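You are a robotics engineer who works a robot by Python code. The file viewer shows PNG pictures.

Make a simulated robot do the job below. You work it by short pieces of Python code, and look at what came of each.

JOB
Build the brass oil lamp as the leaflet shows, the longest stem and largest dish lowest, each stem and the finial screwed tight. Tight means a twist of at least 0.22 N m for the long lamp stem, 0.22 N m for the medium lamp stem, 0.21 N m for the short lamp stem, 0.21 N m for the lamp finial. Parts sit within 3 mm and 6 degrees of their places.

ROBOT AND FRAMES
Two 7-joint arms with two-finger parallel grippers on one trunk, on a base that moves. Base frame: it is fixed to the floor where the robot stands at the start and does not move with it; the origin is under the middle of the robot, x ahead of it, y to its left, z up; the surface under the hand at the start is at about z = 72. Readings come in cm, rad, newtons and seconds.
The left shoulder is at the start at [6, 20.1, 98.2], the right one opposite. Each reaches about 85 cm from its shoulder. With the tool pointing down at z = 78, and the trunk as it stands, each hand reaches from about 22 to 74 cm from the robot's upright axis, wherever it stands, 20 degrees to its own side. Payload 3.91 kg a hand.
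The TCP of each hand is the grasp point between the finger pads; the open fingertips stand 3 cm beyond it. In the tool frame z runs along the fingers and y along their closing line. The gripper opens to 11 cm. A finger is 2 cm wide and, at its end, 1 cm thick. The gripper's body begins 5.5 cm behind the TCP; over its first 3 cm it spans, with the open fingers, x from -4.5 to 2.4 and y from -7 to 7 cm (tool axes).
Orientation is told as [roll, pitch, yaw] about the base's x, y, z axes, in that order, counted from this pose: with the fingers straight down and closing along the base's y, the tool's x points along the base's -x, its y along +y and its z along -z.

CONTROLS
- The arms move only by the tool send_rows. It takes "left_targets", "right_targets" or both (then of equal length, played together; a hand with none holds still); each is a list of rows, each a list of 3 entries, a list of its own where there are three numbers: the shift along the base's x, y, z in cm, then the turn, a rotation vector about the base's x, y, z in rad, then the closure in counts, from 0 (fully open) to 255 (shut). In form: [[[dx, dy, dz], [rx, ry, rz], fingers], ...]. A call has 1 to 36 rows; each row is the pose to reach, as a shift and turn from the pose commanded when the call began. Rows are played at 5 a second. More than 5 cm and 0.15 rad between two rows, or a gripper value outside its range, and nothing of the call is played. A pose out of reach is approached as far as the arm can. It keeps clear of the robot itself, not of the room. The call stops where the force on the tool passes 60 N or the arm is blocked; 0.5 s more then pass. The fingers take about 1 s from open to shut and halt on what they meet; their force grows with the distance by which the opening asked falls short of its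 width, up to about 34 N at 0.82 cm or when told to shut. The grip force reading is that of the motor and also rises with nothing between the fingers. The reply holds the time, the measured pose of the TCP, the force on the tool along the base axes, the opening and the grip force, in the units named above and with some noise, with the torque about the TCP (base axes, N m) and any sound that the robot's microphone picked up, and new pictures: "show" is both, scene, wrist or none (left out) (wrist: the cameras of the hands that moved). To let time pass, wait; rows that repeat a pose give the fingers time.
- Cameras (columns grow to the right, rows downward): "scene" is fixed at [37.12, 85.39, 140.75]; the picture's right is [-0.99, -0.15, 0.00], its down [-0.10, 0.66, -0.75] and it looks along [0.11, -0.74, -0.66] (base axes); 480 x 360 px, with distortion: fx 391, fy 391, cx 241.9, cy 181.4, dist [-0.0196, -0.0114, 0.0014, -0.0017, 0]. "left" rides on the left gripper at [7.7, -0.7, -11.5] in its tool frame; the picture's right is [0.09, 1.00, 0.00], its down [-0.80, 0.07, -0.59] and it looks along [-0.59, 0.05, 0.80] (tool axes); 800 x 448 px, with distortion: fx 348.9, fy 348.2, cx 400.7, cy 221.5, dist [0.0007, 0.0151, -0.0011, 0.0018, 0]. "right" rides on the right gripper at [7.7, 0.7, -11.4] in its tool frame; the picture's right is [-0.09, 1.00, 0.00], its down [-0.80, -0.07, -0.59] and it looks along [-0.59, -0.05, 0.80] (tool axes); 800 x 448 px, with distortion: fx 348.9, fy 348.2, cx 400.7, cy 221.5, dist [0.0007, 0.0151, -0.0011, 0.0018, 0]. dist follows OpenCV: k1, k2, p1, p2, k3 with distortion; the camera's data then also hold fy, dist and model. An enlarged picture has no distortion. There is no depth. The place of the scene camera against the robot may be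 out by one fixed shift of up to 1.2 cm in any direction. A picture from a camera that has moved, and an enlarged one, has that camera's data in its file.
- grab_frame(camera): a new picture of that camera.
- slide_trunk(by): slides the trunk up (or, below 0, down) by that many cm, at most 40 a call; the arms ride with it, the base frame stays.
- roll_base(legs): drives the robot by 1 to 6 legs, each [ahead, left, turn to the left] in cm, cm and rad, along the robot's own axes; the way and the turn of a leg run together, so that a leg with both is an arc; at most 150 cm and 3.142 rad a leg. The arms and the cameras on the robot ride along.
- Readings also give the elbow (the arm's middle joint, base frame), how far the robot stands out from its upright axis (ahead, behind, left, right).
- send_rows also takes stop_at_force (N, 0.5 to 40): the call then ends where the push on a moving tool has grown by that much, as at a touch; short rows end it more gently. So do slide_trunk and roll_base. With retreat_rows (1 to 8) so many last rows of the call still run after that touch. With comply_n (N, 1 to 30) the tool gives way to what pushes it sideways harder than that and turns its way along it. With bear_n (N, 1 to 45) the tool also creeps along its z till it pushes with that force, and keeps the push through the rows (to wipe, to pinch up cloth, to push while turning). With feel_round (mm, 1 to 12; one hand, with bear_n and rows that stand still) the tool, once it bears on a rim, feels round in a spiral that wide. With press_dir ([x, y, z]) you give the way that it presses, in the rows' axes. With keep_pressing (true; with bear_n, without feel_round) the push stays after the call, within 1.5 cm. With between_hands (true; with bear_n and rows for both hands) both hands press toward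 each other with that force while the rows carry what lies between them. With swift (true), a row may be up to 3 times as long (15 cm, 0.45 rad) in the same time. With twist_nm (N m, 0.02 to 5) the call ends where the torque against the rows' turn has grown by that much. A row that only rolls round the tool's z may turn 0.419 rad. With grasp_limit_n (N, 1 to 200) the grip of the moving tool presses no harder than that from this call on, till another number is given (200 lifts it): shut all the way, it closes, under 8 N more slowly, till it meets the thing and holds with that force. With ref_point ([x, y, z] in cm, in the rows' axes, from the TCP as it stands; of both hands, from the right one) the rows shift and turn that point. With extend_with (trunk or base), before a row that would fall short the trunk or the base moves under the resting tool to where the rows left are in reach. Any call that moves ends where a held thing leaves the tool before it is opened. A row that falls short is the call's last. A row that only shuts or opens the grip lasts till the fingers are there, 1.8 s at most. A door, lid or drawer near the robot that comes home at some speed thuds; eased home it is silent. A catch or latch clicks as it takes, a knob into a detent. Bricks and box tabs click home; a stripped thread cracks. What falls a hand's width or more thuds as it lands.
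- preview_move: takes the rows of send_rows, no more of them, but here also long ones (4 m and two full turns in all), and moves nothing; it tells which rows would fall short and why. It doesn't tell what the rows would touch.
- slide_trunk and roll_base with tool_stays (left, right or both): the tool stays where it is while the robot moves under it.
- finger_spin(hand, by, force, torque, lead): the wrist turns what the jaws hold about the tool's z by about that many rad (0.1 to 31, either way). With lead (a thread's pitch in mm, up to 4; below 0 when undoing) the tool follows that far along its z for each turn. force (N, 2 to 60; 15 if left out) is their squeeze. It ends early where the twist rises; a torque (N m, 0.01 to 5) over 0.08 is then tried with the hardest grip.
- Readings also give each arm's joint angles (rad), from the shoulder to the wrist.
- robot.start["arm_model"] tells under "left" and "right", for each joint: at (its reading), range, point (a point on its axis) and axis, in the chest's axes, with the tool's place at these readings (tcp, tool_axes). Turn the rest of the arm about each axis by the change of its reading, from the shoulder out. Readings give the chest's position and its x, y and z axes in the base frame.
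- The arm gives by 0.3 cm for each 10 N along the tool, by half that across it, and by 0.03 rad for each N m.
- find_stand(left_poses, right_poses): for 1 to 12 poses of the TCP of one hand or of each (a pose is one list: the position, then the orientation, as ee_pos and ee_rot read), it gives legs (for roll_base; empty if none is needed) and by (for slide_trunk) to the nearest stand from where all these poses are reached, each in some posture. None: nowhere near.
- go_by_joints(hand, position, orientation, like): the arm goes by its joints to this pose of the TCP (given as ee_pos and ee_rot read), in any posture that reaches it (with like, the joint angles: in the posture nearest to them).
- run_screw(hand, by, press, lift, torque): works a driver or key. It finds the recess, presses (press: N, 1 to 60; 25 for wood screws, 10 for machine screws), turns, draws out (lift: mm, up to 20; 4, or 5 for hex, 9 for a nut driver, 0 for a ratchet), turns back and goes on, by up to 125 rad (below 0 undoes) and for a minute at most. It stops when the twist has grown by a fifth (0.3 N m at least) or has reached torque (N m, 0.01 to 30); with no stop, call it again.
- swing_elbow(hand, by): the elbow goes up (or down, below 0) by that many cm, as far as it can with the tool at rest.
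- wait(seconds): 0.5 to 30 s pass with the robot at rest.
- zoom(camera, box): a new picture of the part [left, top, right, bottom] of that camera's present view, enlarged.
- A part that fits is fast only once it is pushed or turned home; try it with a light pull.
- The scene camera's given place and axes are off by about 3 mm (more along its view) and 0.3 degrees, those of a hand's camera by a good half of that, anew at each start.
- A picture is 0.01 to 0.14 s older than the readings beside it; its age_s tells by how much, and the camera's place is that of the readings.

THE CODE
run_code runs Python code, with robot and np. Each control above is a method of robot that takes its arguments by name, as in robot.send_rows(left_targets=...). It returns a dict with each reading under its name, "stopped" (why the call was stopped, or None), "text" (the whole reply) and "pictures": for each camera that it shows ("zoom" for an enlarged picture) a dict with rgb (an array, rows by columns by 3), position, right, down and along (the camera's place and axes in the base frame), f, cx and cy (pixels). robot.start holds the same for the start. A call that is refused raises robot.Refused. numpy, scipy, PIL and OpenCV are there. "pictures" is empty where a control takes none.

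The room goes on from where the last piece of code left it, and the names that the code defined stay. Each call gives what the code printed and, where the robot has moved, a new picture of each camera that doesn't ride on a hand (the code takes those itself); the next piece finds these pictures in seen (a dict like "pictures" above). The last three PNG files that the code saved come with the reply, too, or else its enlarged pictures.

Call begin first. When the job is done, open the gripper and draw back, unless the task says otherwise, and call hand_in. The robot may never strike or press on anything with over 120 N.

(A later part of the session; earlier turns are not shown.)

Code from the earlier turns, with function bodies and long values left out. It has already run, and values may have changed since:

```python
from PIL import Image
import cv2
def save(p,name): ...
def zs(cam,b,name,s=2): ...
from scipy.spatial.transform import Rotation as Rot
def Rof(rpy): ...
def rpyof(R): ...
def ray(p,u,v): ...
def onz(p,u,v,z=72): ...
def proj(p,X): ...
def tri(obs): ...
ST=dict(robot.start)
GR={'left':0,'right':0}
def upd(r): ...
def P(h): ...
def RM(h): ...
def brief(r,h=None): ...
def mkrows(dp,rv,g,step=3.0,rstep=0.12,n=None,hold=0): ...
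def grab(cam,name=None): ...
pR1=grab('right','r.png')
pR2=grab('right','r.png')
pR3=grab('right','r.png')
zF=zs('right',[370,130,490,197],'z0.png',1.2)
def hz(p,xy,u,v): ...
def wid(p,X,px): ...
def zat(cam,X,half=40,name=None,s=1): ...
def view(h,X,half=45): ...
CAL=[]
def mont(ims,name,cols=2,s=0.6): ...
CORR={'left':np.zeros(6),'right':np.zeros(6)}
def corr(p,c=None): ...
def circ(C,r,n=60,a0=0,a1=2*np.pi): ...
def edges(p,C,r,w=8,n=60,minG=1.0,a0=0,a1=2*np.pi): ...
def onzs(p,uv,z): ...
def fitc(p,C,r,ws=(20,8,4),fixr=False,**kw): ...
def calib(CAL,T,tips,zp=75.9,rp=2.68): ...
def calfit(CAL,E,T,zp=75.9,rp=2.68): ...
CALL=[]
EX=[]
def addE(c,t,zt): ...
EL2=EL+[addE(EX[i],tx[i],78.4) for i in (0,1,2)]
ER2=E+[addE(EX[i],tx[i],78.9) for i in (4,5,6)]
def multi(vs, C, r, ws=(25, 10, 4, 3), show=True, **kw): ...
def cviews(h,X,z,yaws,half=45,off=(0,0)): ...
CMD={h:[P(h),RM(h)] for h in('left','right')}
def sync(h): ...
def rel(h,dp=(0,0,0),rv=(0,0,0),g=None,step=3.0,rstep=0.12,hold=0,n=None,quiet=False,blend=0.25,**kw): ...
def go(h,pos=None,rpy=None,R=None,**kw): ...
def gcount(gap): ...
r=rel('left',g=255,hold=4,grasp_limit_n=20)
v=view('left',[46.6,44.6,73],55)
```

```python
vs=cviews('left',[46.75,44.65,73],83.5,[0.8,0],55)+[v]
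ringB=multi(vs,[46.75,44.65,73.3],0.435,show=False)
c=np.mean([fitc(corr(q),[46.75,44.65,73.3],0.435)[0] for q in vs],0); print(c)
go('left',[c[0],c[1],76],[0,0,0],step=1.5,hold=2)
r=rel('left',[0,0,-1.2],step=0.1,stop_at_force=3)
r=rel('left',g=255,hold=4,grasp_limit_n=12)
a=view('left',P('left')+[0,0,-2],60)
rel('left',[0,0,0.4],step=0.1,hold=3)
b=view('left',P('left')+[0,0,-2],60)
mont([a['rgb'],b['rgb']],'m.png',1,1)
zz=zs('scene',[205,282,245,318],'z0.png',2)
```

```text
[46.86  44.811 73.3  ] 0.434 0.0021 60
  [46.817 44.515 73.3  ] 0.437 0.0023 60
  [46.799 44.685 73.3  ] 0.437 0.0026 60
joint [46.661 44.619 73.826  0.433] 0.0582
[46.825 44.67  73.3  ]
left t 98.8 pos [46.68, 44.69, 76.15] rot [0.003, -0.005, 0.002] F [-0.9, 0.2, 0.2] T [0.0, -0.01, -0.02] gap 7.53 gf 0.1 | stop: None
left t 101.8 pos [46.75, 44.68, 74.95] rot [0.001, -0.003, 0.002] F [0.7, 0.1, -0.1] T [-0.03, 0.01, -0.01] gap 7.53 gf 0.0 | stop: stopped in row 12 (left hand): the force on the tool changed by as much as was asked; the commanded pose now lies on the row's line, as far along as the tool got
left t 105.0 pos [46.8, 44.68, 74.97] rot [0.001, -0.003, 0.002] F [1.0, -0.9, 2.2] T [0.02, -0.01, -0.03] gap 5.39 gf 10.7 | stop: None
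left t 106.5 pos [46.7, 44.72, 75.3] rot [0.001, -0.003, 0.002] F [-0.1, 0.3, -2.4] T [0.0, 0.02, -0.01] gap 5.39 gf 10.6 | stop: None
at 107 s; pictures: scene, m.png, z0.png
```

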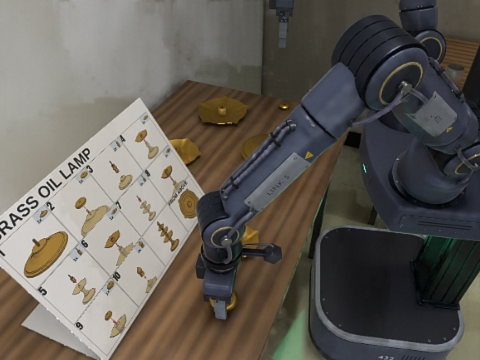

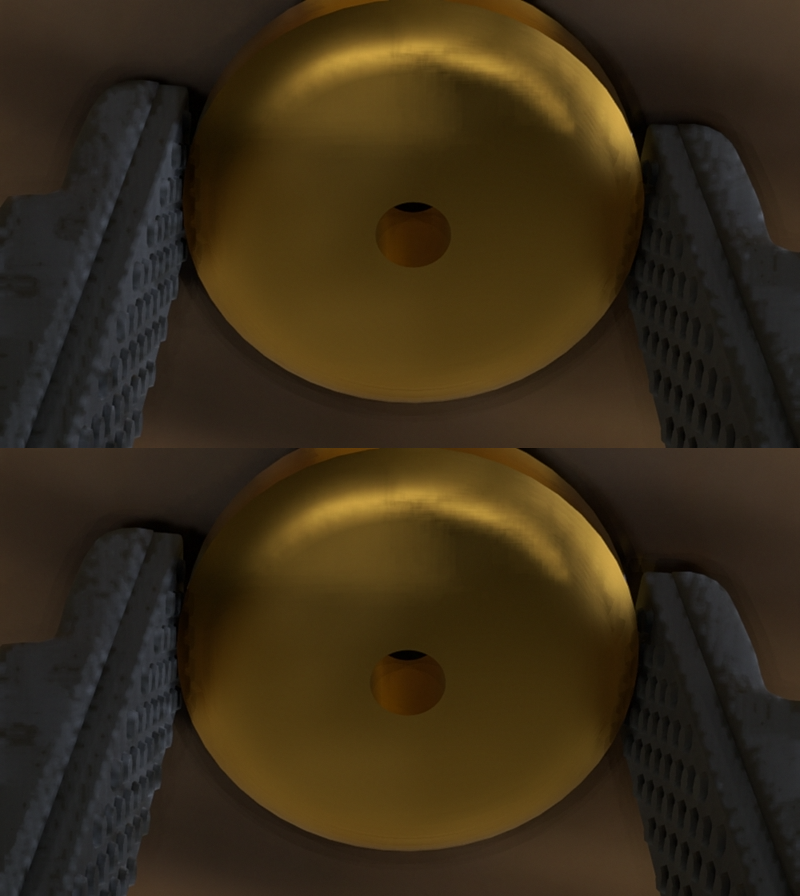

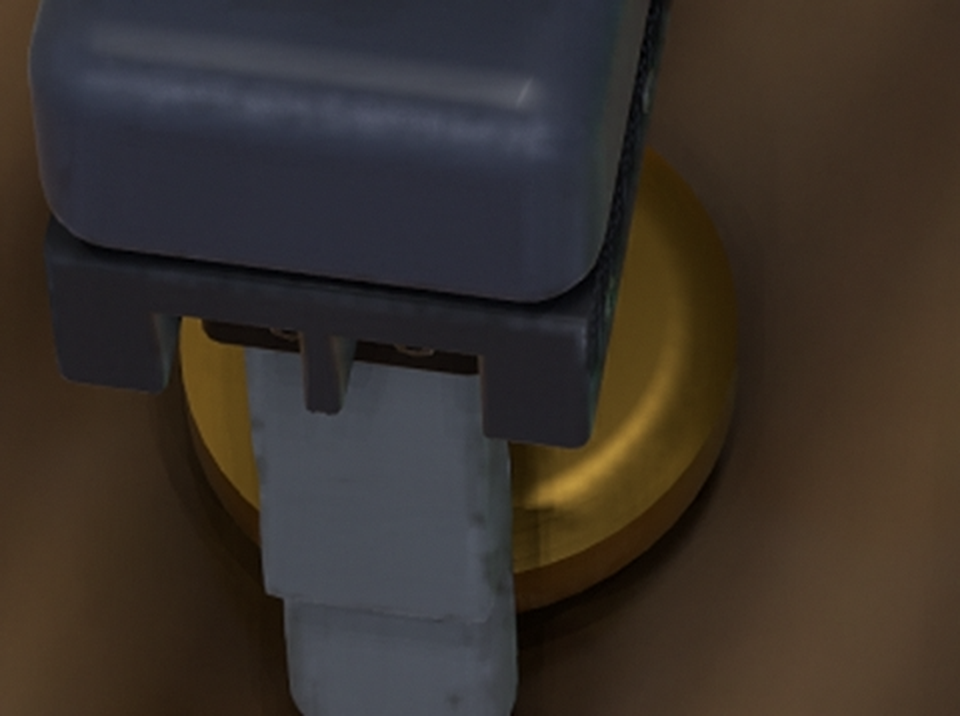

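```python
def intool(v,X): return v['R'].T@(np.array(X)-v['tcp'])
def heldc(h,dz,r,half=55,ws=(20,8,4),name=None,xy=(0,0),**kw):
    # circle on the held thing, dz = tool z of its plane; returns tool coords
    X=P(h)+RM(h)@np.array([xy[0],xy[1],dz]); v=view(h,X,half)
    C,r1,e,m=fitc(corr(v),X,r,ws=ws,**kw)
    if name:
        im=v['rgb'].copy()
        for a in e: cv2.circle(im,tuple(np.round(a).astype(int)),1,(0,255,255),-1)
        Image.fromarray(im).save(name)
    t=intool(v,C); print('held',t,round(r1,3),round(m,4)); return t
heldc('left',1.67,0.435)
r=upd(robot.wait(seconds=3)); brief(r,'left')
heldc('left',1.67,0.435)
rel('left',[0,0,0.8],step=0.2,hold=2)
r=upd(robot.wait(seconds=3)); brief(r,'left')
t=heldc('left',1.67,0.435,name='z0.png')
```

```text
held [-0.131 -0.032  1.67 ] 0.436 0.0015
left t 109.5 pos [46.7, 44.72, 75.29] rot [0.001, -0.003, 0.002] F [-0.4, -0.1, -2.2] T [-0.01, -0.01, -0.02] gap 5.39 gf 10.0 | stop: None
held [-0.131 -0.032  1.67 ] 0.436 0.0019
left t 110.8 pos [46.72, 44.72, 76.16] rot [0.001, -0.003, 0.002] F [-0.3, 0.5, -3.2] T [0.01, 0.02, -0.01] gap 5.39 gf 9.9 | stop: None
left t 113.8 pos [46.71, 44.73, 76.15] rot [0.001, -0.003, 0.002] F [-0.1, -0.8, -2.1] T [-0.01, 0.0, 0.0] gap 5.39 gf 10.5 | stop: None
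held [-0.253  0.053  1.671] 0.44 0.0023
at 114 s; pictures: scene, z0.png
```

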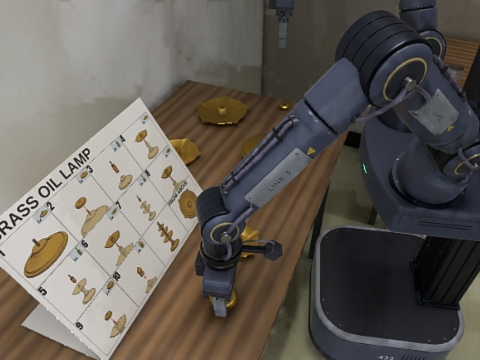

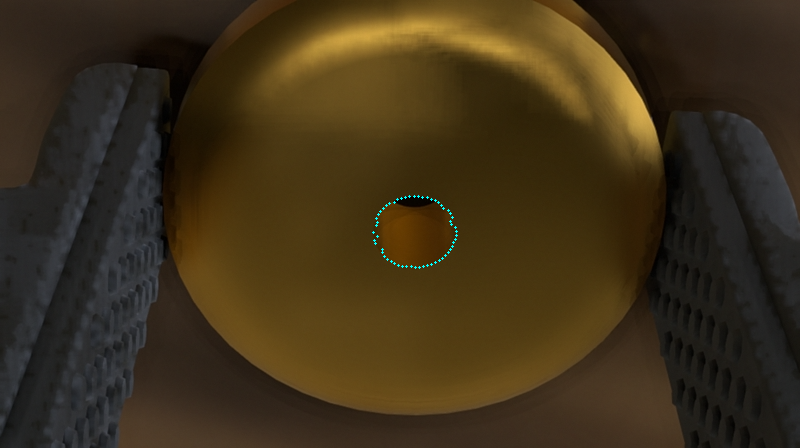

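```python
for vs_ in (CALL+EX[:4],CAL+EX[4:]):
    A=np.array([np.r_[v['R'].T@(v['position']-v['tcp']),v['R'].T@v['right'],v['R'].T@v['along']] for v in vs_])
    print(np.round(A,4))
for i in range(3):
    p=grab('left'); print(p['position'],p['along'].round(4))
```

```text
[[  7.628  -0.597 -11.4     0.089   0.996  -0.     -0.592   0.053   0.804]
 [  7.758  -0.812 -11.449   0.089   0.996   0.     -0.593   0.053   0.803]
 [  7.588  -0.599 -11.416   0.087   0.996  -0.003  -0.592   0.054   0.804]
 [  7.806  -0.592 -11.448   0.086   0.996  -0.     -0.592   0.051   0.804]
 [  7.732  -0.631 -11.266   0.09    0.996   0.001  -0.592   0.053   0.804]
 [  7.603  -0.611 -11.493   0.087   0.996   0.003  -0.593   0.05    0.804]
 [  7.753  -0.605 -11.582   0.089   0.996  -0.003  -0.593   0.055   0.803]
 [  7.668  -0.622 -11.445   0.089   0.996  -0.001  -0.593   0.054   0.804]
 [  7.569  -0.629 -11.505   0.087   0.996   0.001  -0.594   0.052   0.803]
 [  7.578  -0.44  -11.393   0.086   0.996  -0.001  -0.594   0.052   0.803]
 [  7.788  -0.577 -11.505   0.086   0.996   0.001  -0.593   0.05    0.803]
 [  7.851  -0.694 -11.394   0.087   0.996  -0.001  -0.591   0.053   0.805]]
[[  7.579   0.637 -11.518  -0.087   0.996   0.     -0.593  -0.052   0.804]
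 [  7.502   0.693 -11.56   -0.09    0.996  -0.001  -0.593  -0.052   0.803]
 [  7.748   0.625 -11.618  -0.087   0.996   0.001  -0.593  -0.052   0.804]
 [  7.714   0.613 -11.505  -0.088   0.996  -0.001  -0.591  -0.051   0.805]
 [  7.656   0.566 -11.511  -0.087   0.996   0.     -0.592  -0.052   0.804]
 [  7.677   0.598 -11.435  -0.088   0.996  -0.002  -0.595  -0.051   0.802]
 [  7.702   0.614 -11.501  -0.088   0.996  -0.001  -0.593  -0.052   0.804]
 [  7.726   0.551 -11.453  -0.088   0.996   0.001  -0.594  -0.054   0.803]
 [  7.633   0.764 -11.397  -0.087   0.996   0.001  -0.593  -0.052   0.803]
 [  7.633   0.695 -11.466  -0.089   0.996  -0.     -0.594  -0.053   0.803]
 [  7.766   0.541 -11.354  -0.088   0.996  -0.001  -0.592  -0.052   0.805]
 [  7.497   0.647 -11.536  -0.087   0.996   0.003  -0.59   -0.054   0.805]]
[39.05 44.14 87.61] [ 0.596  0.054 -0.801]
[39.05 44.14 87.61] [ 0.596  0.054 -0.801]
[39.05 44.14 87.61] [ 0.596  0.054 -0.801]
at 114 s; pictures: none, as the robot has not moved
```

```python
MOUNT={}
for h,vs_ in (('left',CALL+EX[:4]),('right',CAL+EX[4:])):
    pos=np.mean([v['R'].T@(v['position']-v['tcp']) for v in vs_],0)
    M=Rot.from_matrix([v['R'].T@np.stack([v['right'],v['down'],v['along']],1) for v in vs_]).mean().as_matrix()
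    MOUNT[h]=(pos,M); print(pos)
def rigid(v,w=1.0):
    q=dict(v); pos,M=MOUNT[v['hand']]
    q['position']=w*(v['tcp']+v['R']@pos)+(1-w)*v['position']
    A=v['R']@M
    for i,k in enumerate(('right','down','along')): q[k]=w*A[:,i]+(1-w)*v[k]
    return q
for w in (0,0.5,1):
    print(w)
    calfit([rigid(v,w) for v in CALL+EX[:3]],EL2,np.array([42.9,-4.4,78.5]))
    calfit([rigid(v,w) for v in CAL+EX[4:7]],ER2,np.array([42.9,-4.4,78.5]))
```

```text
[  7.694  -0.618 -11.441]
[  7.653   0.629 -11.488]
0
[-0.2047, -0.1385, 0.003, -0.0032, 0.0017, 0.0005, 42.9051, -4.4057, 78.6941, 76.0843, 0.3065, 2.5914] 0.03602477328095348
[-0.1681, 0.0382, 0.0017, 0.0005, 0.0001, -0.002, 42.9439, -4.4195, 79.09, 76.5206, 0.3053, 2.596] 0.02127803710705703
0.5
[-0.1316, -0.1061, 0.0009, -0.0023, -0.0009, 0.0021, 42.9195, -4.418, 78.652, 76.0488, 0.3048, 2.5971] 0.0218668868523082
[-0.1695, 0.0194, 0.0007, -0.0009, 0.0013, -0.0005, 42.932, -4.419, 79.0186, 76.443, 0.3034, 2.6016] 0.014323182043393778
1
[-0.0598, -0.0736, -0.0011, -0.0014, -0.0034, 0.0037, 42.9339, -4.4302, 78.6126, 76.0143, 0.3089, 2.6034] 0.02796502121694422
[-0.1725, 0.0002, -0.0003, -0.0024, 0.0026, 0.0011, 42.9199, -4.4185, 78.9489, 76.3661, 0.3054, 2.6075] 0.023647537936182683
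at 114 s; pictures: none, as the robot has not moved
```

```python
xl=calfit([rigid(v,.5) for v in CALL+EX[:3]],EL2,np.array([42.9,-4.4,78.5])); CORR['left']=xl[:6]
xr=calfit([rigid(v,.5) for v in CAL+EX[4:7]],ER2,np.array([42.9,-4.4,78.5])); CORR['right']=xr[:6]
corr0=corr
def corr(p,c=None,w=0.5): return corr0(rigid(p,w),c)
def heldc(h,dz,r,half=55,ws=(20,8,4),name=None,xy=(0,0),**kw):
    X=P(h)+RM(h)@np.array([xy[0],xy[1],dz]); v=view(h,X,half)
    C,r1,e,m=fitc(corr(v,w=1),X,r,ws=ws,**kw)
    if name:
        im=v['rgb'].copy()
        for a in e: cv2.circle(im,tuple(np.round(a).astype(int)),1,(0,255,255),-1)
        Image.fromarray(im).save(name)
    t=intool(v,C); print('held',t,round(r1,3),round(m,4)); return t
for q in (a,b):
    C=fitc(corr(q,w=1),q['tcp']+[0,0,-1.67],0.435)[0]; print(intool(q,C))
t=heldc('left',1.67,0.435)
LAMP=np.array([42.925,-4.42])
rel('left',[0,0,2],step=0.4,hold=1)
go('left',[40,43,80],step=0.8,hold=1)
t=heldc('left',1.67,0.435)
```

```text
[-0.1316, -0.1061, 0.0009, -0.0023, -0.0009, 0.0021, 42.9195, -4.418, 78.652, 76.0488, 0.3048, 2.5971] 0.0218668868523082
[-0.1695, 0.0194, 0.0007, -0.0009, 0.0013, -0.0005, 42.932, -4.419, 79.0186, 76.443, 0.3034, 2.6016] 0.014323182043393778
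[-0.105  0.016  1.67 ]
[-0.104  0.015  1.67 ]
held [-0.104  0.018  1.67 ] 0.439 0.0031
left t 115.1 pos [46.76, 44.83, 78.31] rot [0.001, -0.003, 0.002] F [0.2, 0.1, -2.5] T [0.01, 0.0, -0.03] gap 5.39 gf 10.4 | stop: None
left t 117.5 pos [40.08, 42.93, 80.14] rot [0.001, -0.003, 0.002] F [0.4, -0.3, -2.3] T [0.02, -0.02, 0.02] gap 5.39 gf 10.6 | stop: None
held [-0.103  0.017  1.67 ] 0.441 0.0022
at 118 s; pictures: scene, 213_zoom.png, 218_zoom.png
```

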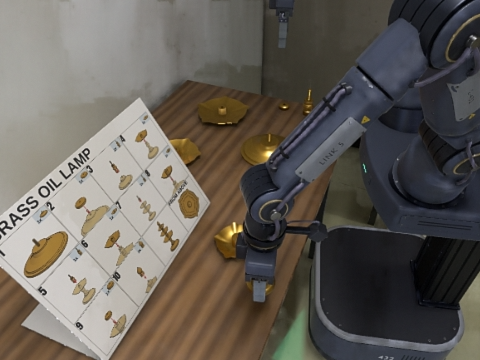

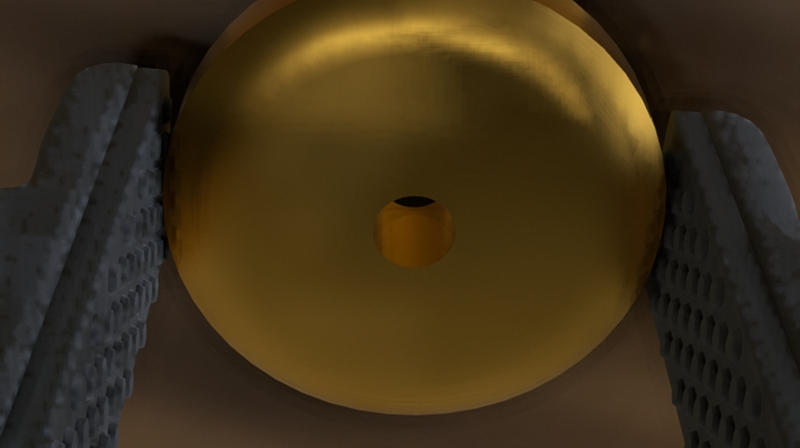

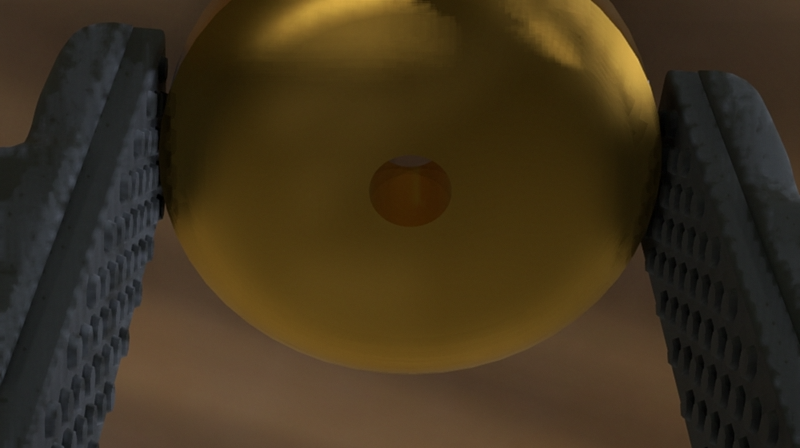

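```python
go('left',[39,30,84],step=1.2,quiet=True)
go('left',[37,18,87],step=1.2,quiet=True)
go('left',[38,5,87],step=1.2,quiet=True)
tgt=LAMP-np.array([0.104,0.017])
go('left',[tgt[0],tgt[1],85],[0,0,0],step=1.2,hold=2)
t=heldc('left',1.67,0.435)
v=view('left',[LAMP[0],LAMP[1],78.7],55); save(v,'z0.png')
go('left',[tgt[0],tgt[1],82.4],[0,0,0],step=0.6,hold=2)
print(CMD['left'][0])
zz=zs('scene',[245,115,295,165],'z1.png',2)
```

```text
left t 128.7 pos [42.86, -4.55, 85.07] rot [0.001, -0.003, 0.002] F [0.3, 0.0, -2.8] T [-0.04, 0.01, 0.03] gap 5.39 gf 9.9 | stop: None
held [-0.103  0.015  1.67 ] 0.44 0.0009
left t 130.2 pos [42.88, -4.4, 82.4] rot [0.003, -0.003, 0.002] F [0.3, -0.7, -2.5] T [-0.01, 0.0, 0.03] gap 5.39 gf 10.0 | stop: None
[42.836 -4.428 82.4  ]
at 130 s; pictures: scene, z0.png, z1.png
```

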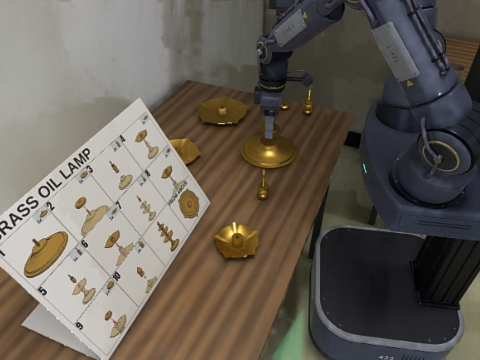

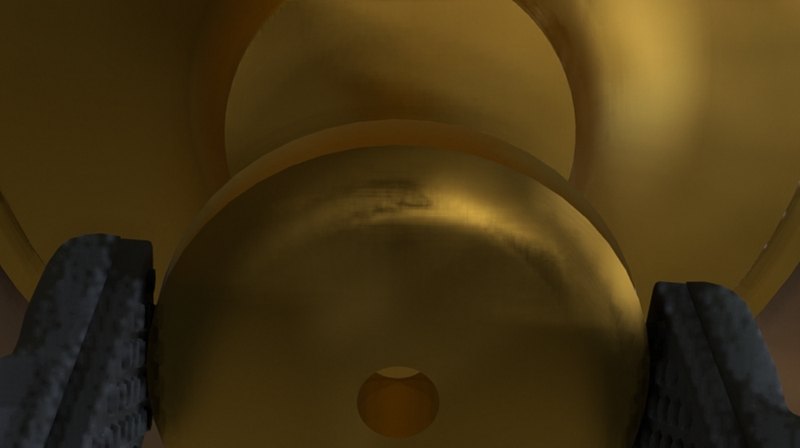

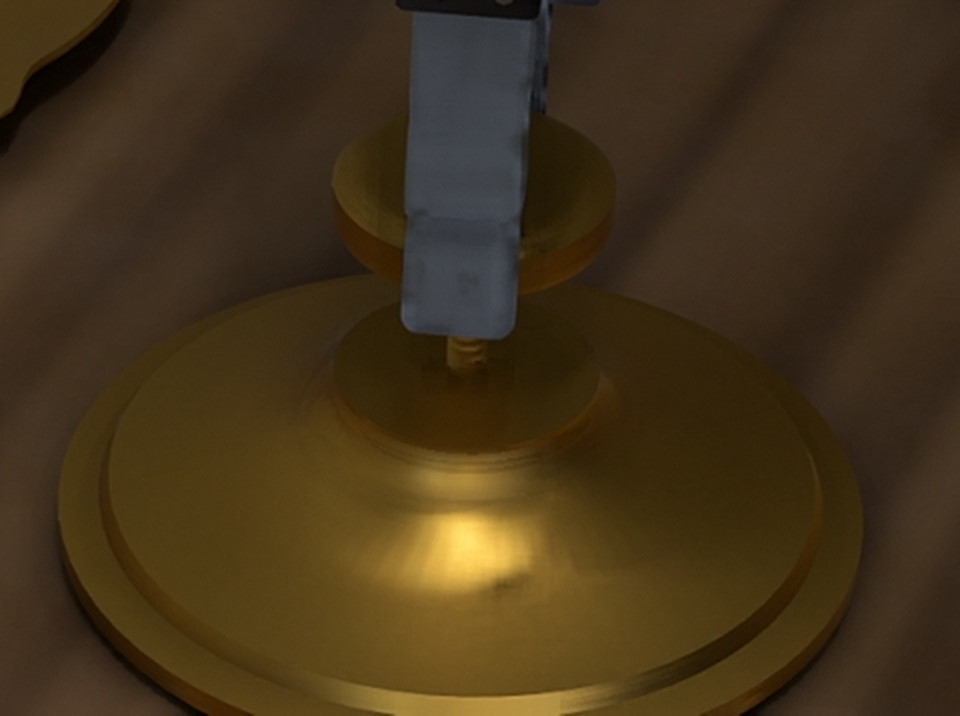

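```python
r=rel('left',[0,0,-3.7],step=0.12,stop_at_force=3.5)
v=view('left',P('left')+[0,0,-1.7],55); save(v,'z0.png')
```

```text
left t 136.9 pos [42.9, -4.36, 79.05] rot [0.001, 0.006, 0.001] F [-0.7, 0.9, -0.8] T [0.04, 0.03, -0.02] gap 5.39 gf 10.5 | stop: stopped in row 31 (left hand): the force on the tool changed by as much as was asked; the commanded pose now lies on the row's line, as far along as the tool got
at 137 s; pictures: scene, z0.png
```

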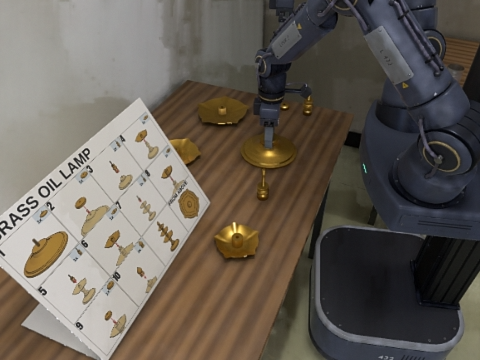

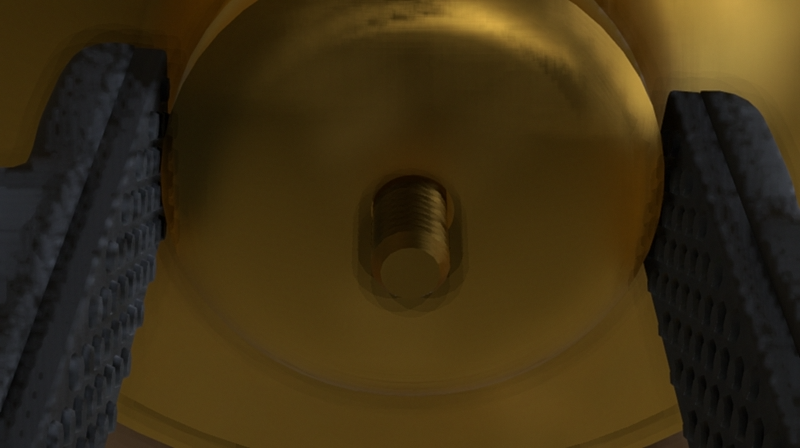

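```python
rel('left',g=gcount(8),hold=3)
rel('left',[0,0,7],step=1.5,hold=2)
v=view('left',[LAMP[0],LAMP[1],78],55); save(v,'z0.png')
print(multi([v],[LAMP[0],LAMP[1],78.65],0.305,ws=(10,4,3),show=False))
go('left',[38,28,100],[0,0,0],g=0)
print(robot.find_stand(right_poses=[[81.2,-2.2,78,0,0,-0.25],[81.2,-2.2,90,0,0,-0.25]]))
print(robot.find_stand(right_poses=[[83.5,19.8,76,0,0,-0.25],[83.5,19.8,90,0,0,-0.25]]))
zz=zs('scene',[290,90,480,360],'z1.png',2)
```

```text
left t 138.2 pos [42.87, -4.37, 79.04] rot [0.001, 0.007, 0.002] F [1.2, -0.2, 0.5] T [0.02, 0.01, -0.04] gap 7.96 gf 0.1 | stop: None
left t 139.7 pos [42.91, -4.44, 86.2] rot [0.001, 0.007, 0.002] F [-0.1, 0.9, -0.9] T [0.0, -0.01, 0.0] gap 7.96 gf 0.1 | stop: None
  [42.963 -4.416 78.65 ] 0.321 0.0063 50
[42.963 -4.416 78.65   0.321]
left t 142.6 pos [38.04, 27.83, 99.98] rot [-0.004, -0.003, 0.001] F [0.5, 0.0, 0.2] T [0.01, 0.02, -0.02] gap 10.97 gf 0.1 | stop: None
{'stopped': None, 'text': 'legs: [[30.0, 7.5, 0.0]]\nby: 10.0', 'legs': [[30.0, 7.5, 0.0]], 'by': 10.0, 'pictures': {}}
{'stopped': None, 'text': 'legs: [[30.0, 22.5, 0.0]]\nby: 10.0', 'legs': [[30.0, 22.5, 0.0]], 'by': 10.0, 'pictures': {}}
at 143 s; pictures: scene, z0.png, z1.png
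```

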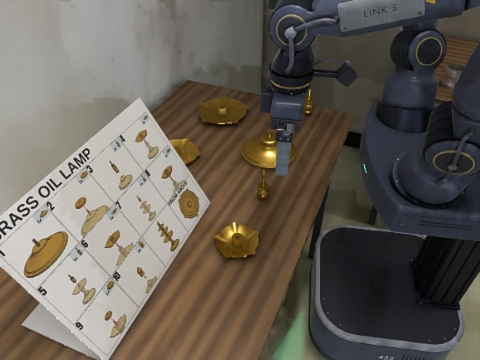

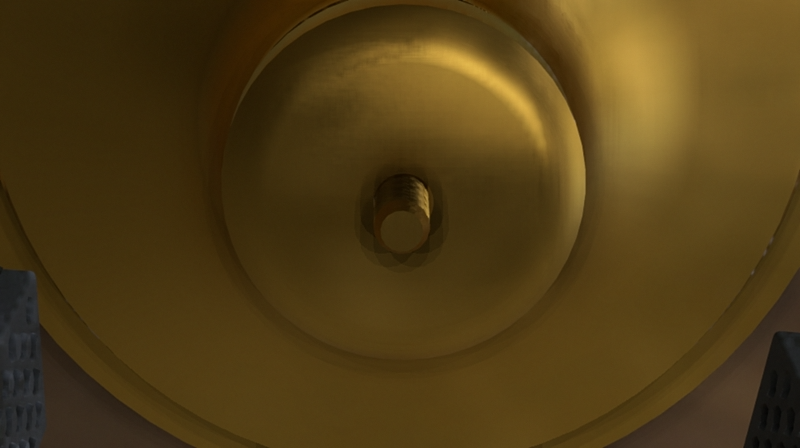

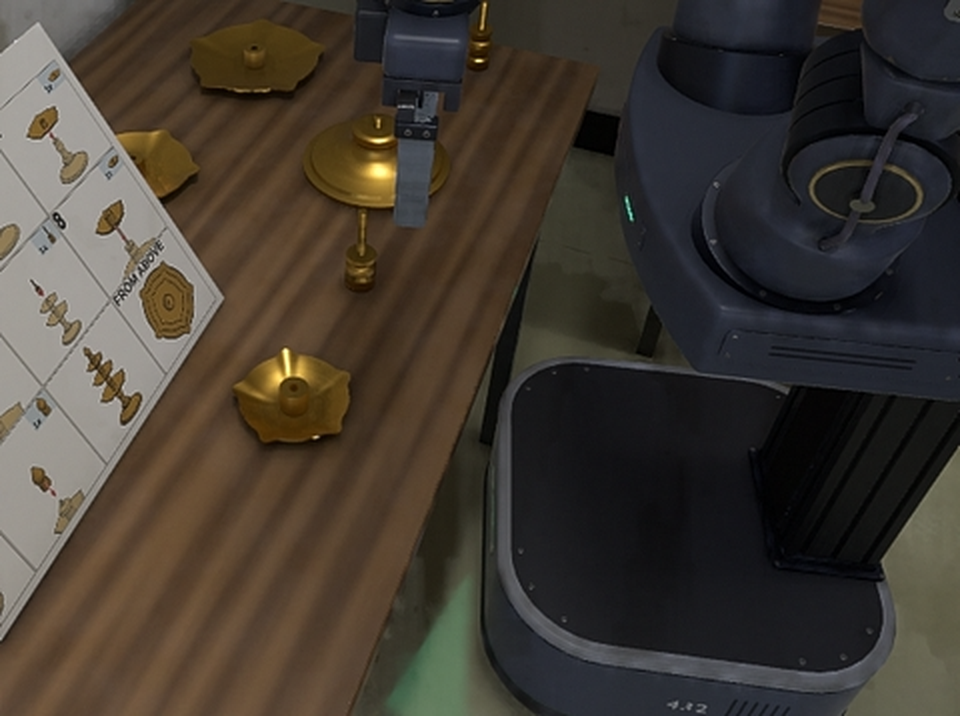

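```python
print('leg foot',onz(zz,485/2,443/2,0), 'leg top?',hz(zz,onz(zz,485/2,443/2,0),535/2,245/2))
for z in (15,20,25,30):
    print(z,[onz(zz,u/2,v/2,z)[:2] for u,v in [(498,430),(495,530),(600,362),(700,675),(890,620)]])
for y in (20,24,28):
    o,d=ray(zz,700/2,370/2); print('chest low corner',o+d*(y-o[1])/d[1])
# wall/table back edge
print([onz(pR2,u,v) for u,v in [(135,0),(250,135),(370,262)]])
print([onz(pR3,u,v) for u,v in [(200,0),(330,135),(450,258)]])
go('right',[58,-12,100],[0,0,-0.25])
p=grab('right','r.png')
```

```text
leg foot [ 22.793 -25.357   0.   ] leg top? [ 21.085 -25.109  45.518]
15 [array([ 22.386, -16.336]), array([22.667,  1.491]), array([  5.957, -32.851]), array([-3.002, 18.746]), array([-28.631,   7.51 ])]
20 [array([ 22.972, -12.291]), array([23.242,  4.827]), array([  7.196, -28.15 ]), array([-1.407, 21.396]), array([-26.017,  10.606])]
25 [array([23.558, -8.246]), array([23.816,  8.163]), array([  8.435, -23.448]), array([ 0.188, 24.046]), array([-23.402,  13.703])]
30 [array([24.143, -4.201]), array([24.391, 11.499]), array([  9.674, -18.747]), array([ 1.784, 26.696]), array([-20.788,  16.799])]
chest low corner [11.189 20.    71.57 ]
chest low corner [12.775 24.    75.802]
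chest low corner [14.362 28.    80.034]
[array([ 80.885, -31.605,  72.   ]), array([ 85.747, -14.78 ,  72.   ]), array([91.712, 12.73 , 72.   ])]
[array([ 85.141, -13.827,  72.   ]), array([90.526,  6.883, 72.   ]), array([102.236,  52.747,  72.   ])]
right t 145.5 pos [57.77, -11.98, 100.12] rot [-0.003, 0.002, -0.244] F [0.6, -0.1, -0.4] T [0.01, 0.01, -0.02] gap 11.0 gf 0.0 | stop: None
at 146 s; pictures: scene, r.png
```

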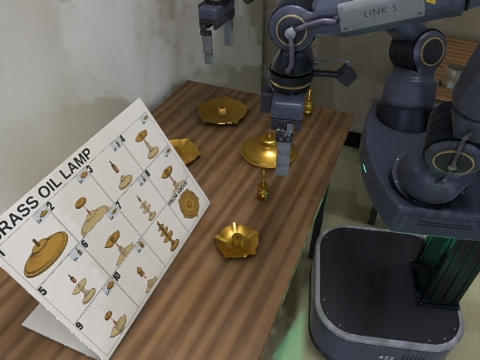

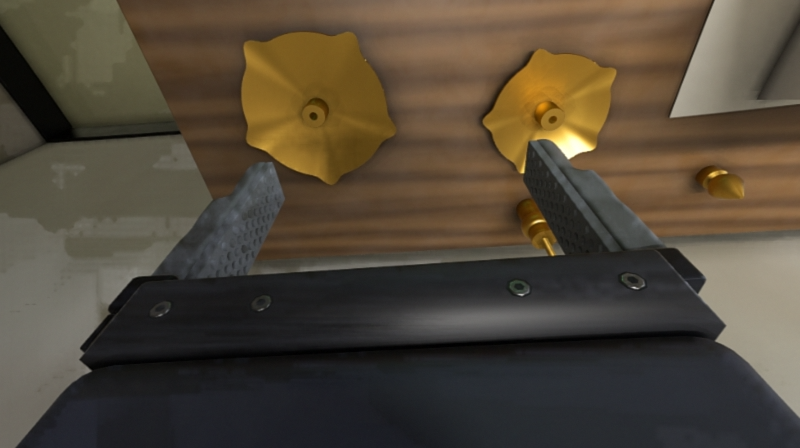

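```python
U=np.array([0.970,-0.243,0]);V=np.array([0.243,0.970,0])
for q,pts in ((p,[(75,126),(172,122)]),(pR1,[(80,84),(275,116)])):
    for u,v in pts:
        X=onz(q,u,v,0); print('floor line',X,X@U)
print('back edge u',[float(np.dot(onz(p,u,v),U)) for u,v in [(270,259),(500,246),(790,230)]],'stem u',np.dot([81.2,-2.2,0],U),'finial',np.dot([83.5,19.75,0],U))
AM=robot.start['arm_model']
def fk(h,q,chest=None,axes=None):
    m=AM[h]; pts=np.array(m['point']+[m['tcp']],float); ax=np.array(m['axis'],float); T=np.array(m['tool_axes'],float)
    for i in range(7):
        Rr=Rot.from_rotvec(ax[i]/np.linalg.norm(ax[i])*(q[i]-m['at'][i])).as_matrix()
        pts[i+1:]=(pts[i+1:]-pts[i])@Rr.T+pts[i]; ax[i+1:]=ax[i+1:]@Rr.T; T=T@Rr.T
    A=np.array(ST['chest axes'] if axes is None else axes); c=np.array(ST['chest position'] if chest is None else chest)
    return pts@A+c,(T@A).T
pts,T=fk('right',ST['right_joint angles']); print(pts,T,P('right'),ST['right_elbow'])
LC=np.array([69.74,15.5,99.14])
def segd(a,b,c,d):
    t=np.linspace(0,1,80)[:,None]; A=a+(b-a)*t;B=c+(d-c)*t
    return np.linalg.norm(A[:,None]-B[None],axis=2).min()
def leafclear(h):
    pts,_=fk(h,ST[h+'_joint angles'])
    E=[(LC,LC+V*42),(LC,np.array([54.8,18.8,72.5])),(LC,np.array([74,15,72]))]
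    return [round(min(segd(pts[i],pts[j],*e) for e in E),1) for i,j in((3,5),(5,7))]
print(leafclear('right'))
```

```text
floor line [  56.508 -125.541    0.   ] 85.31965381913585
floor line [ 65.365 -94.614   0.   ] 86.39514477952169
floor line [  57.067 -126.561    0.   ] 86.1095569119596
floor line [ 72.504 -66.534   0.   ] 86.49700988592299
back edge u [85.84071210581209, 86.13389723594084, 86.491282716023] stem u 79.2986 finial 76.19575
[[  6.031 -14.598  82.996]
 [  6.031 -20.12   98.119]
 [ 12.476 -19.943 105.942]
 [ 27.519 -19.551 124.198]
 [ 37.138 -17.138 123.08 ]
 [ 57.592 -12.022 120.694]
 [ 57.592 -12.04  113.694]
 [ 57.594 -12.066 100.193]] [[-0.97   0.242 -0.   ]
 [ 0.242  0.97  -0.002]
 [-0.    -0.002 -1.   ]] [ 57.77 -11.98 100.12] [27.42, -19.7, 124.18]
[np.float64(37.0), np.float64(30.1)]
at 146 s; pictures: none, as the robot has not moved
```

```python
print('column',[onz(zz,u/2,v/2,25) for u,v in [(775,565),(752,450),(882,575)]])
go('right',[40,-18,100],[0,0,0],quiet=True)
go('left',[30,28,100],[0,0,0],quiet=True)
r=upd(robot.slide_trunk(by=13)); brief(r)
r=upd(robot.roll_base(legs=[[0,11,0],[12,0,0]])); print(r['text'])
sync('left');sync('right')
```

```text
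column [array([-11.113,   8.076,  25.   ]), array([-11.378,  -9.925,  25.   ]), array([-24.066,   7.556,  25.   ])]
left t 151.4 pos [29.76, 27.88, 112.88] rot [-0.002, -0.001, 0.001] F [0.0, 0.6, -0.3] T [0.0, 0.04, -0.03] gap 10.97 gf 0.1 | stop: None
right t 151.4 pos [40.13, -18.04, 113.0] rot [0.001, 0.002, 0.001] F [0.2, 0.5, -0.9] T [0.05, -0.02, -0.03] gap 11.0 gf 0.2 | stop: None
time: 153.8
left_ee_pos: [41.9, 39.03, 112.77]
left_ee_rot: [-0.002, -0.001, 0.0]
left_force: [0.7, -0.3, 0.4]
left_torque: [0.0, 0.0, -0.01]
left_finger_gap: 10.97
left_gripper_force: 0.1
left_joint angles: [-0.269, -0.185, -0.216, 2.063, -0.403, 1.299, 0.173]
left_elbow: [12.03, 44.38, 141.38]
right_ee_pos: [52.03, -7.07, 113.13]
right_ee_rot: [0.001, 0.002, -0.001]
right_force: [0.1, -0.1, -0.4]
right_torque: [0.0, 0.01, -0.01]
right_finger_gap: 11.0
right_gripper_force: 0.1
right_joint angles: [-0.504, 0.206, -0.265, 1.785, -0.3, 1.257, 0.349]
right_elbow: [24.32, -17.21, 143.3]
trunk travel left (down, up): [-55.5, 3.5]
robot x, y, heading: [11.93, 11.46, 0.0]
stands out: [44.9, 28.7, 39.8, 34.9]
chest position: [12.15, 11.11, 111.11]
chest axes: [[1.0, -0.0012, -0.0015], [0.0012, 1.0, -0.0003], [0.0015, 0.0003, 1.0]]
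at 154 s; pictures: scene
```

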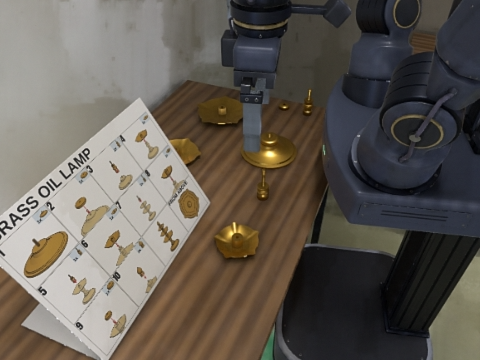

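```python
r=upd(robot.roll_base(legs=[[15,0,0],[0,0,0.2]])); brief(r); print(r['robot x, y, heading'])
sync('left');sync('right')
go('right',[76,2,108],[0,0,0.9])
print(leafclear('right'),leafclear('left'),ST['right_elbow'])
p=grab('right','r.png')
```

```text
left t 155.9 pos [50.84, 44.43, 113.01] rot [-0.003, -0.004, 0.202] F [-0.1, 0.5, -0.6] T [0.01, 0.01, 0.0] gap 10.97 gf 0.0 | stop: None
right t 155.9 pos [70.17, 1.31, 113.14] rot [0.0, 0.001, 0.201] F [-0.9, 1.3, 0.1] T [0.02, -0.01, 0.01] gap 11.0 gf 0.0 | stop: None
[27.19, 10.93, 0.199]
right t 158.1 pos [75.83, 2.15, 107.82] rot [0.001, 0.005, 0.897] F [-0.1, 0.5, 0.7] T [0.02, -0.02, 0.0] gap 11.0 gf 0.0 | stop: None
[np.float64(32.8), np.float64(17.1)] [np.float64(42.9), np.float64(29.0)] [50.72, -11.34, 142.07]
at 158 s; pictures: scene, r.png
```

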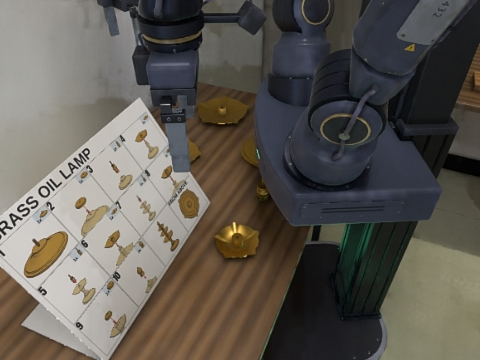

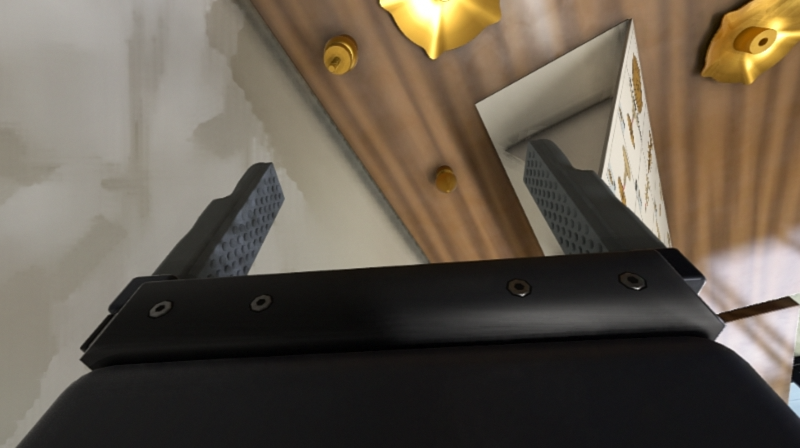

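```python
print(onz(p,443,172),onz(p,340,48))
go('right',[80.5,8,104],[0,0,1.3],g=gcount(6))
print(leafclear('right'),ST['right_elbow'])
go('right',[82.5,15,96],[0,0,1.3],step=1.5,stop_at_force=6)
print(leafclear('right'),ST['right_elbow'])
p=grab('right','r.png')
```

```text
[83.46  19.314 72.   ] [81.689 -2.748 72.   ]
right t 159.5 pos [80.29, 8.18, 104.1] rot [-0.001, 0.0, 1.303] F [0.0, 0.4, 0.4] T [0.02, 0.03, 0.01] gap 6.03 gf 0.0 | stop: None
[np.float64(28.5), np.float64(13.7)] [56.86, -7.46, 138.64]
right t 164.2 pos [82.35, 15.12, 96.04] rot [-0.001, 0.001, 1.303] F [-0.2, -0.1, -0.2] T [0.01, 0.02, 0.01] gap 6.03 gf 0.0 | stop: None
[np.float64(21.3), np.float64(11.9)] [61.69, -1.68, 133.62]
at 164 s; pictures: scene, r.png
```

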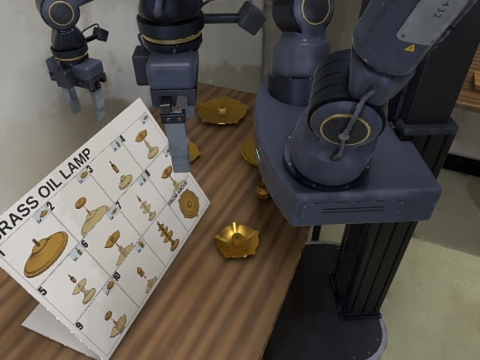

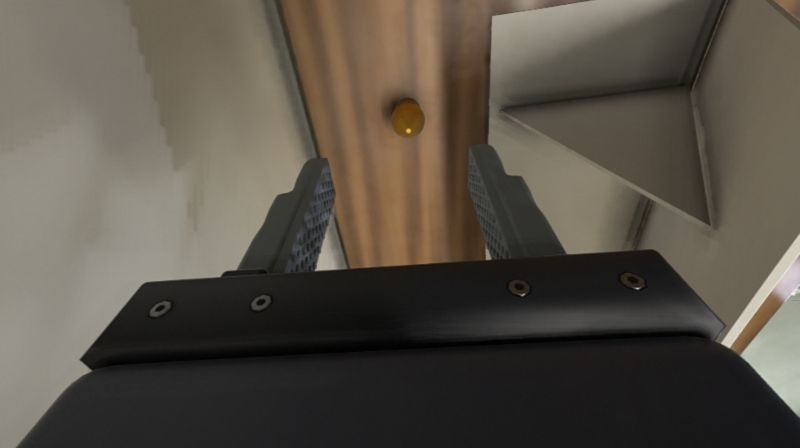

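```python
v1=view('right',[83.5,19.5,76],38)
go('right',[83.4,19.3,86],[0,0,1.3],step=1.5,stop_at_force=6,hold=2)
print(leafclear('right'),ST['right_elbow'])
v2=view('right',[83.5,19.5,76],45)
mont([v1['rgb'],v2['rgb']],'m.png',1,1)
```

```text
right t 169.1 pos [83.49, 19.3, 86.1] rot [-0.001, 0.001, 1.303] F [0.7, 0.3, 0.6] T [-0.01, 0.0, 0.0] gap 6.03 gf 0.2 | stop: None
[np.float64(14.3), np.float64(12.1)] [65.22, 3.21, 126.38]
at 169 s; pictures: scene, m.png
```

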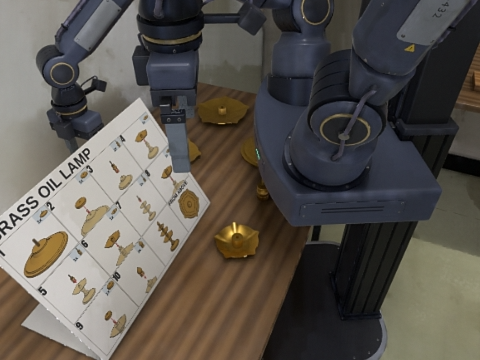

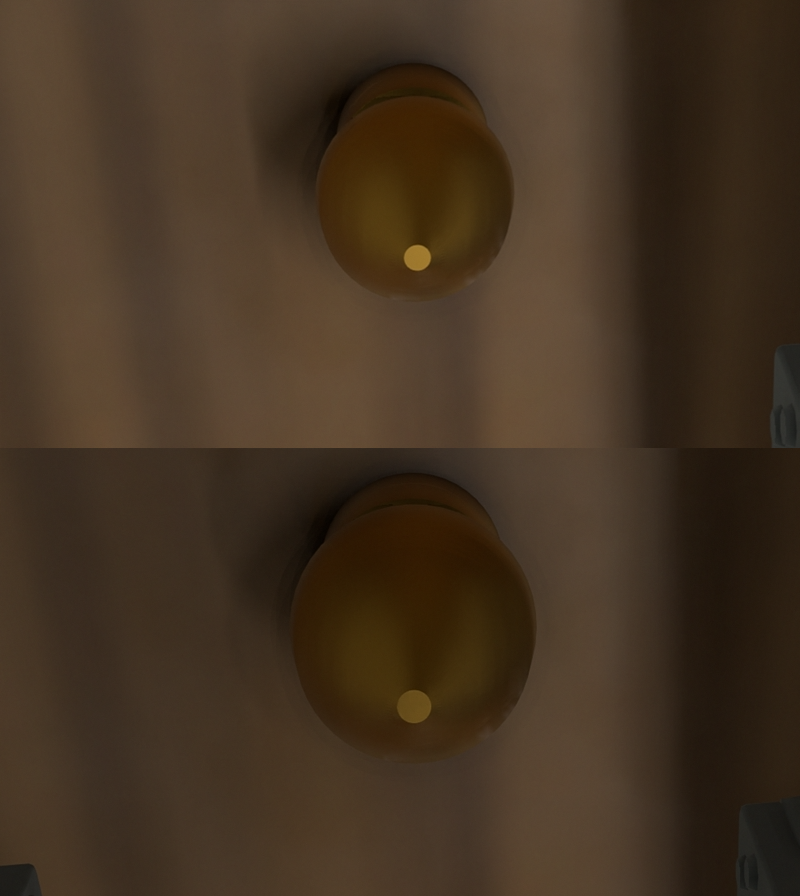

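```python
CORR['right'][2]+=0.36
for v,t,top in ((v1,(417,258),(413,63)),(v2,(414,706-448),(414,473-448))):
    q=corr(v); e=onz(q,*top,72); d=e[:2]-q['position'][:2]; c=e[:2]+d/np.linalg.norm(d)*1.29
    print(c,hz(q,c,*t),onz(q,*t,77.4))
print(tri([(corr(v1),417,258),(corr(v2),414,258),(zF,427/1.2,402/1.2)]))
```

```text
[83.15  19.577] [83.241 19.549 77.341] [83.234 19.527 77.4  ]
[83.258 19.52 ] [83.322 19.498 77.318] [83.311 19.468 77.4  ]
(array([83.213, 19.339, 77.842]), [0.036, 0.053, 0.018])
at 169 s; pictures: none, as the robot has not moved
```

```python
go('right',[83.27,19.53,81],[0,0,1.3],step=1,stop_at_force=5)
print(leafclear('right'))
go('right',[83.27,19.53,76.0],[0,0,1.3],step=0.6,stop_at_force=4,hold=1)
print(leafclear('right'))
a=view('right',P('right'),70)
rel('right',g=255,hold=4,grasp_limit_n=15)
rel('right',[0,0,1],step=0.25,hold=2)
b=view('right',P('right'),70)
mont([a['rgb'],b['rgb']],'m.png',1,1)
```

```text
right t 171.6 pos [83.27, 19.54, 81.15] rot [-0.001, 0.001, 1.303] F [0.3, 1.1, 0.7] T [-0.03, -0.02, 0.03] gap 6.03 gf 0.1 | stop: None
[np.float64(11.7), np.float64(11.4)]
right t 173.9 pos [83.12, 19.48, 75.94] rot [-0.001, 0.001, 1.303] F [0.3, -0.1, 0.0] T [0.02, 0.01, 0.03] gap 6.03 gf 0.1 | stop: None
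[np.float64(9.4), np.float64(10.5)]
right t 176.9 pos [83.1, 19.51, 75.96] rot [0.0, -0.001, 1.293] F [0.1, -0.7, 0.2] T [-0.04, -0.01, 0.0] gap 3.07 gf 13.4 | stop: None
right t 178.2 pos [83.25, 19.57, 77.03] rot [0.0, -0.001, 1.293] F [-0.5, 0.3, -2.1] T [0.02, 0.01, 0.01] gap 3.07 gf 13.3 | stop: None
at 178 s; pictures: scene, m.png
```

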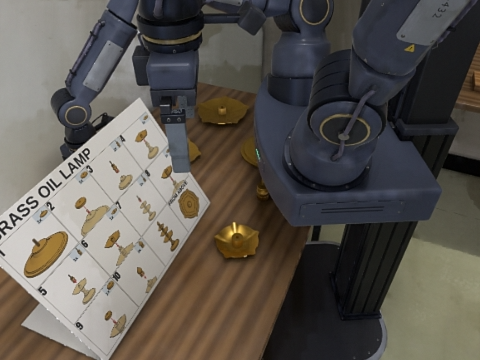

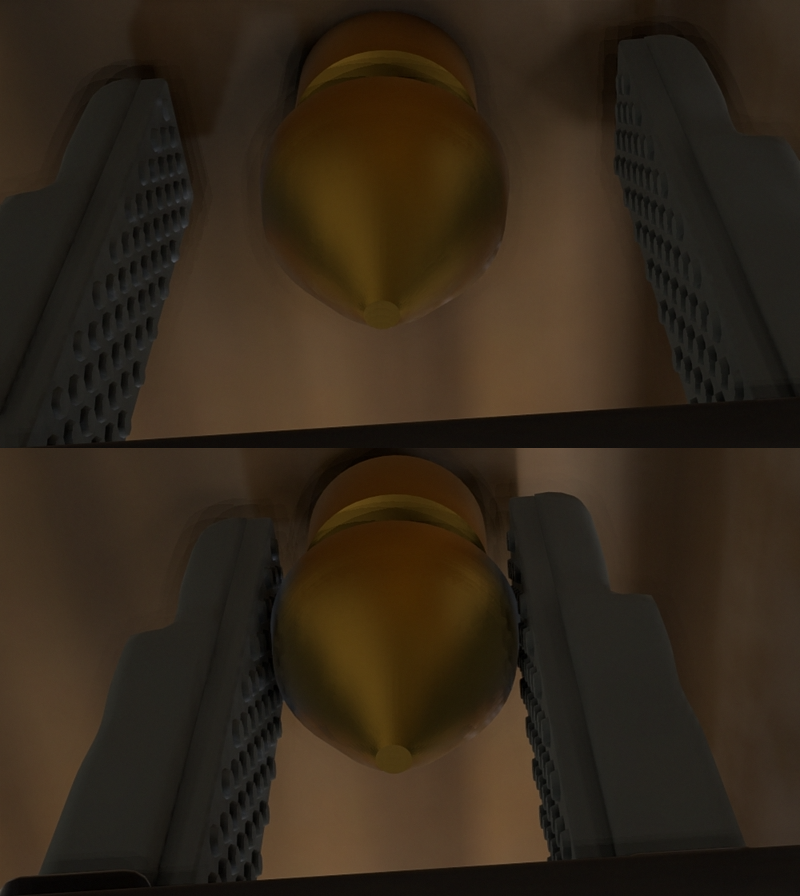

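```python
go('right',[83.2,19.4,90],[0,0,1.3],step=1.5,stop_at_force=6)
go('right',[79.5,6,92],[0,0,1.3],step=1.5,stop_at_force=6)
go('right',[66,-8,90],[0,0,0.9],step=2)
go('right',[57.5,-11,84],[0,0,0.9],step=2,hold=1)
grab('right','r.png')
```

```text
right t 183.8 pos [83.03, 19.37, 89.82] rot [0.0, -0.001, 1.293] F [-0.2, -0.3, -3.0] T [-0.01, 0.01, -0.02] gap 3.07 gf 13.2 | stop: None
right t 189.9 pos [79.42, 5.83, 92.09] rot [0.002, 0.0, 1.301] F [-0.1, 0.5, -1.0] T [-0.02, 0.01, 0.0] gap 3.07 gf 14.0 | stop: None
right t 192.4 pos [66.05, -8.07, 90.02] rot [0.004, -0.005, 0.907] F [0.3, 0.3, -2.9] T [0.02, 0.0, 0.01] gap 3.07 gf 13.4 | stop: None
right t 194.7 pos [57.53, -10.97, 83.86] rot [0.001, -0.003, 0.899] F [-0.5, -0.2, -2.2] T [0.01, -0.01, 0.0] gap 3.07 gf 13.1 | stop: None
at 195 s; pictures: scene, r.png
```

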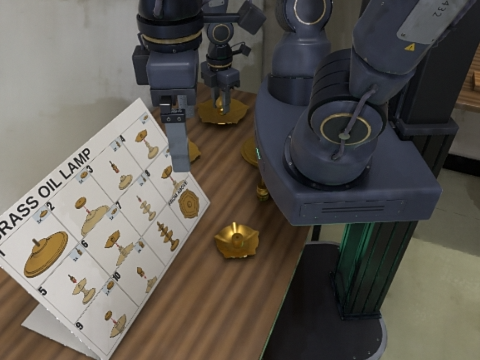

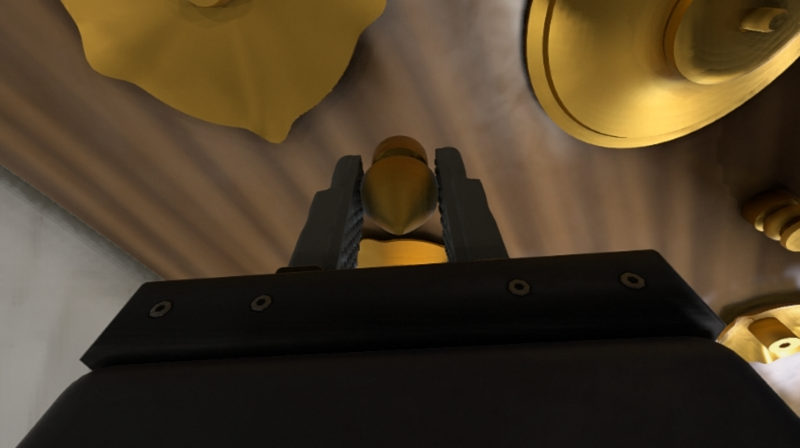

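```python
go('right',[58,-9.5,77],[0,0,0.9],step=1,hold=1)
r=rel('right',[0,0,-1.4],step=0.1,stop_at_force=3.5)
rel('right',g=gcount(5.5),hold=3)
go('right',[58,-9.5,88],[0,0,0.9],step=1.5,hold=1)
a=view('right',[58,-9.5,75],50)
go('right',[76,-3,94],[0,0,-0.25],g=gcount(6),step=2,hold=1)
print(leafclear('right'))
v1=view('right',[81.4,-2.5,78],60)
mont([a['rgb'],v1['rgb']],'m.png',1,1)
```

```text
right t 196.7 pos [57.96, -9.54, 77.01] rot [-0.001, -0.003, 0.899] F [0.1, -0.9, -1.8] T [0.0, 0.02, -0.02] gap 3.07 gf 13.5 | stop: None
right t 199.9 pos [58.1, -9.42, 75.91] rot [-0.001, -0.004, 0.899] F [-0.2, -0.4, -2.7] T [-0.02, 0.01, -0.03] gap 3.07 gf 12.7 | stop: stopped in row 13 (right hand): the force on the tool changed by as much as was asked; the commanded pose now lies on the row's line, as far along as the tool got
right t 201.3 pos [58.07, -9.4, 75.87] rot [0.001, -0.003, 0.899] F [-0.5, 0.2, -1.0] T [-0.02, -0.03, -0.01] gap 5.47 gf 0.0 | stop: None
right t 203.6 pos [58.03, -9.52, 88.03] rot [0.001, -0.003, 0.899] F [-0.5, 1.2, 0.3] T [-0.03, 0.0, 0.02] gap 5.47 gf 0.0 | stop: None
right t 206.8 pos [75.85, -3.11, 94.07] rot [-0.007, 0.005, -0.25] F [-1.0, 0.2, 0.4] T [0.01, -0.01, 0.02] gap 5.97 gf 0.0 | stop: None
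[np.float64(24.9), np.float64(19.1)]
at 207 s; pictures: scene, m.png
```

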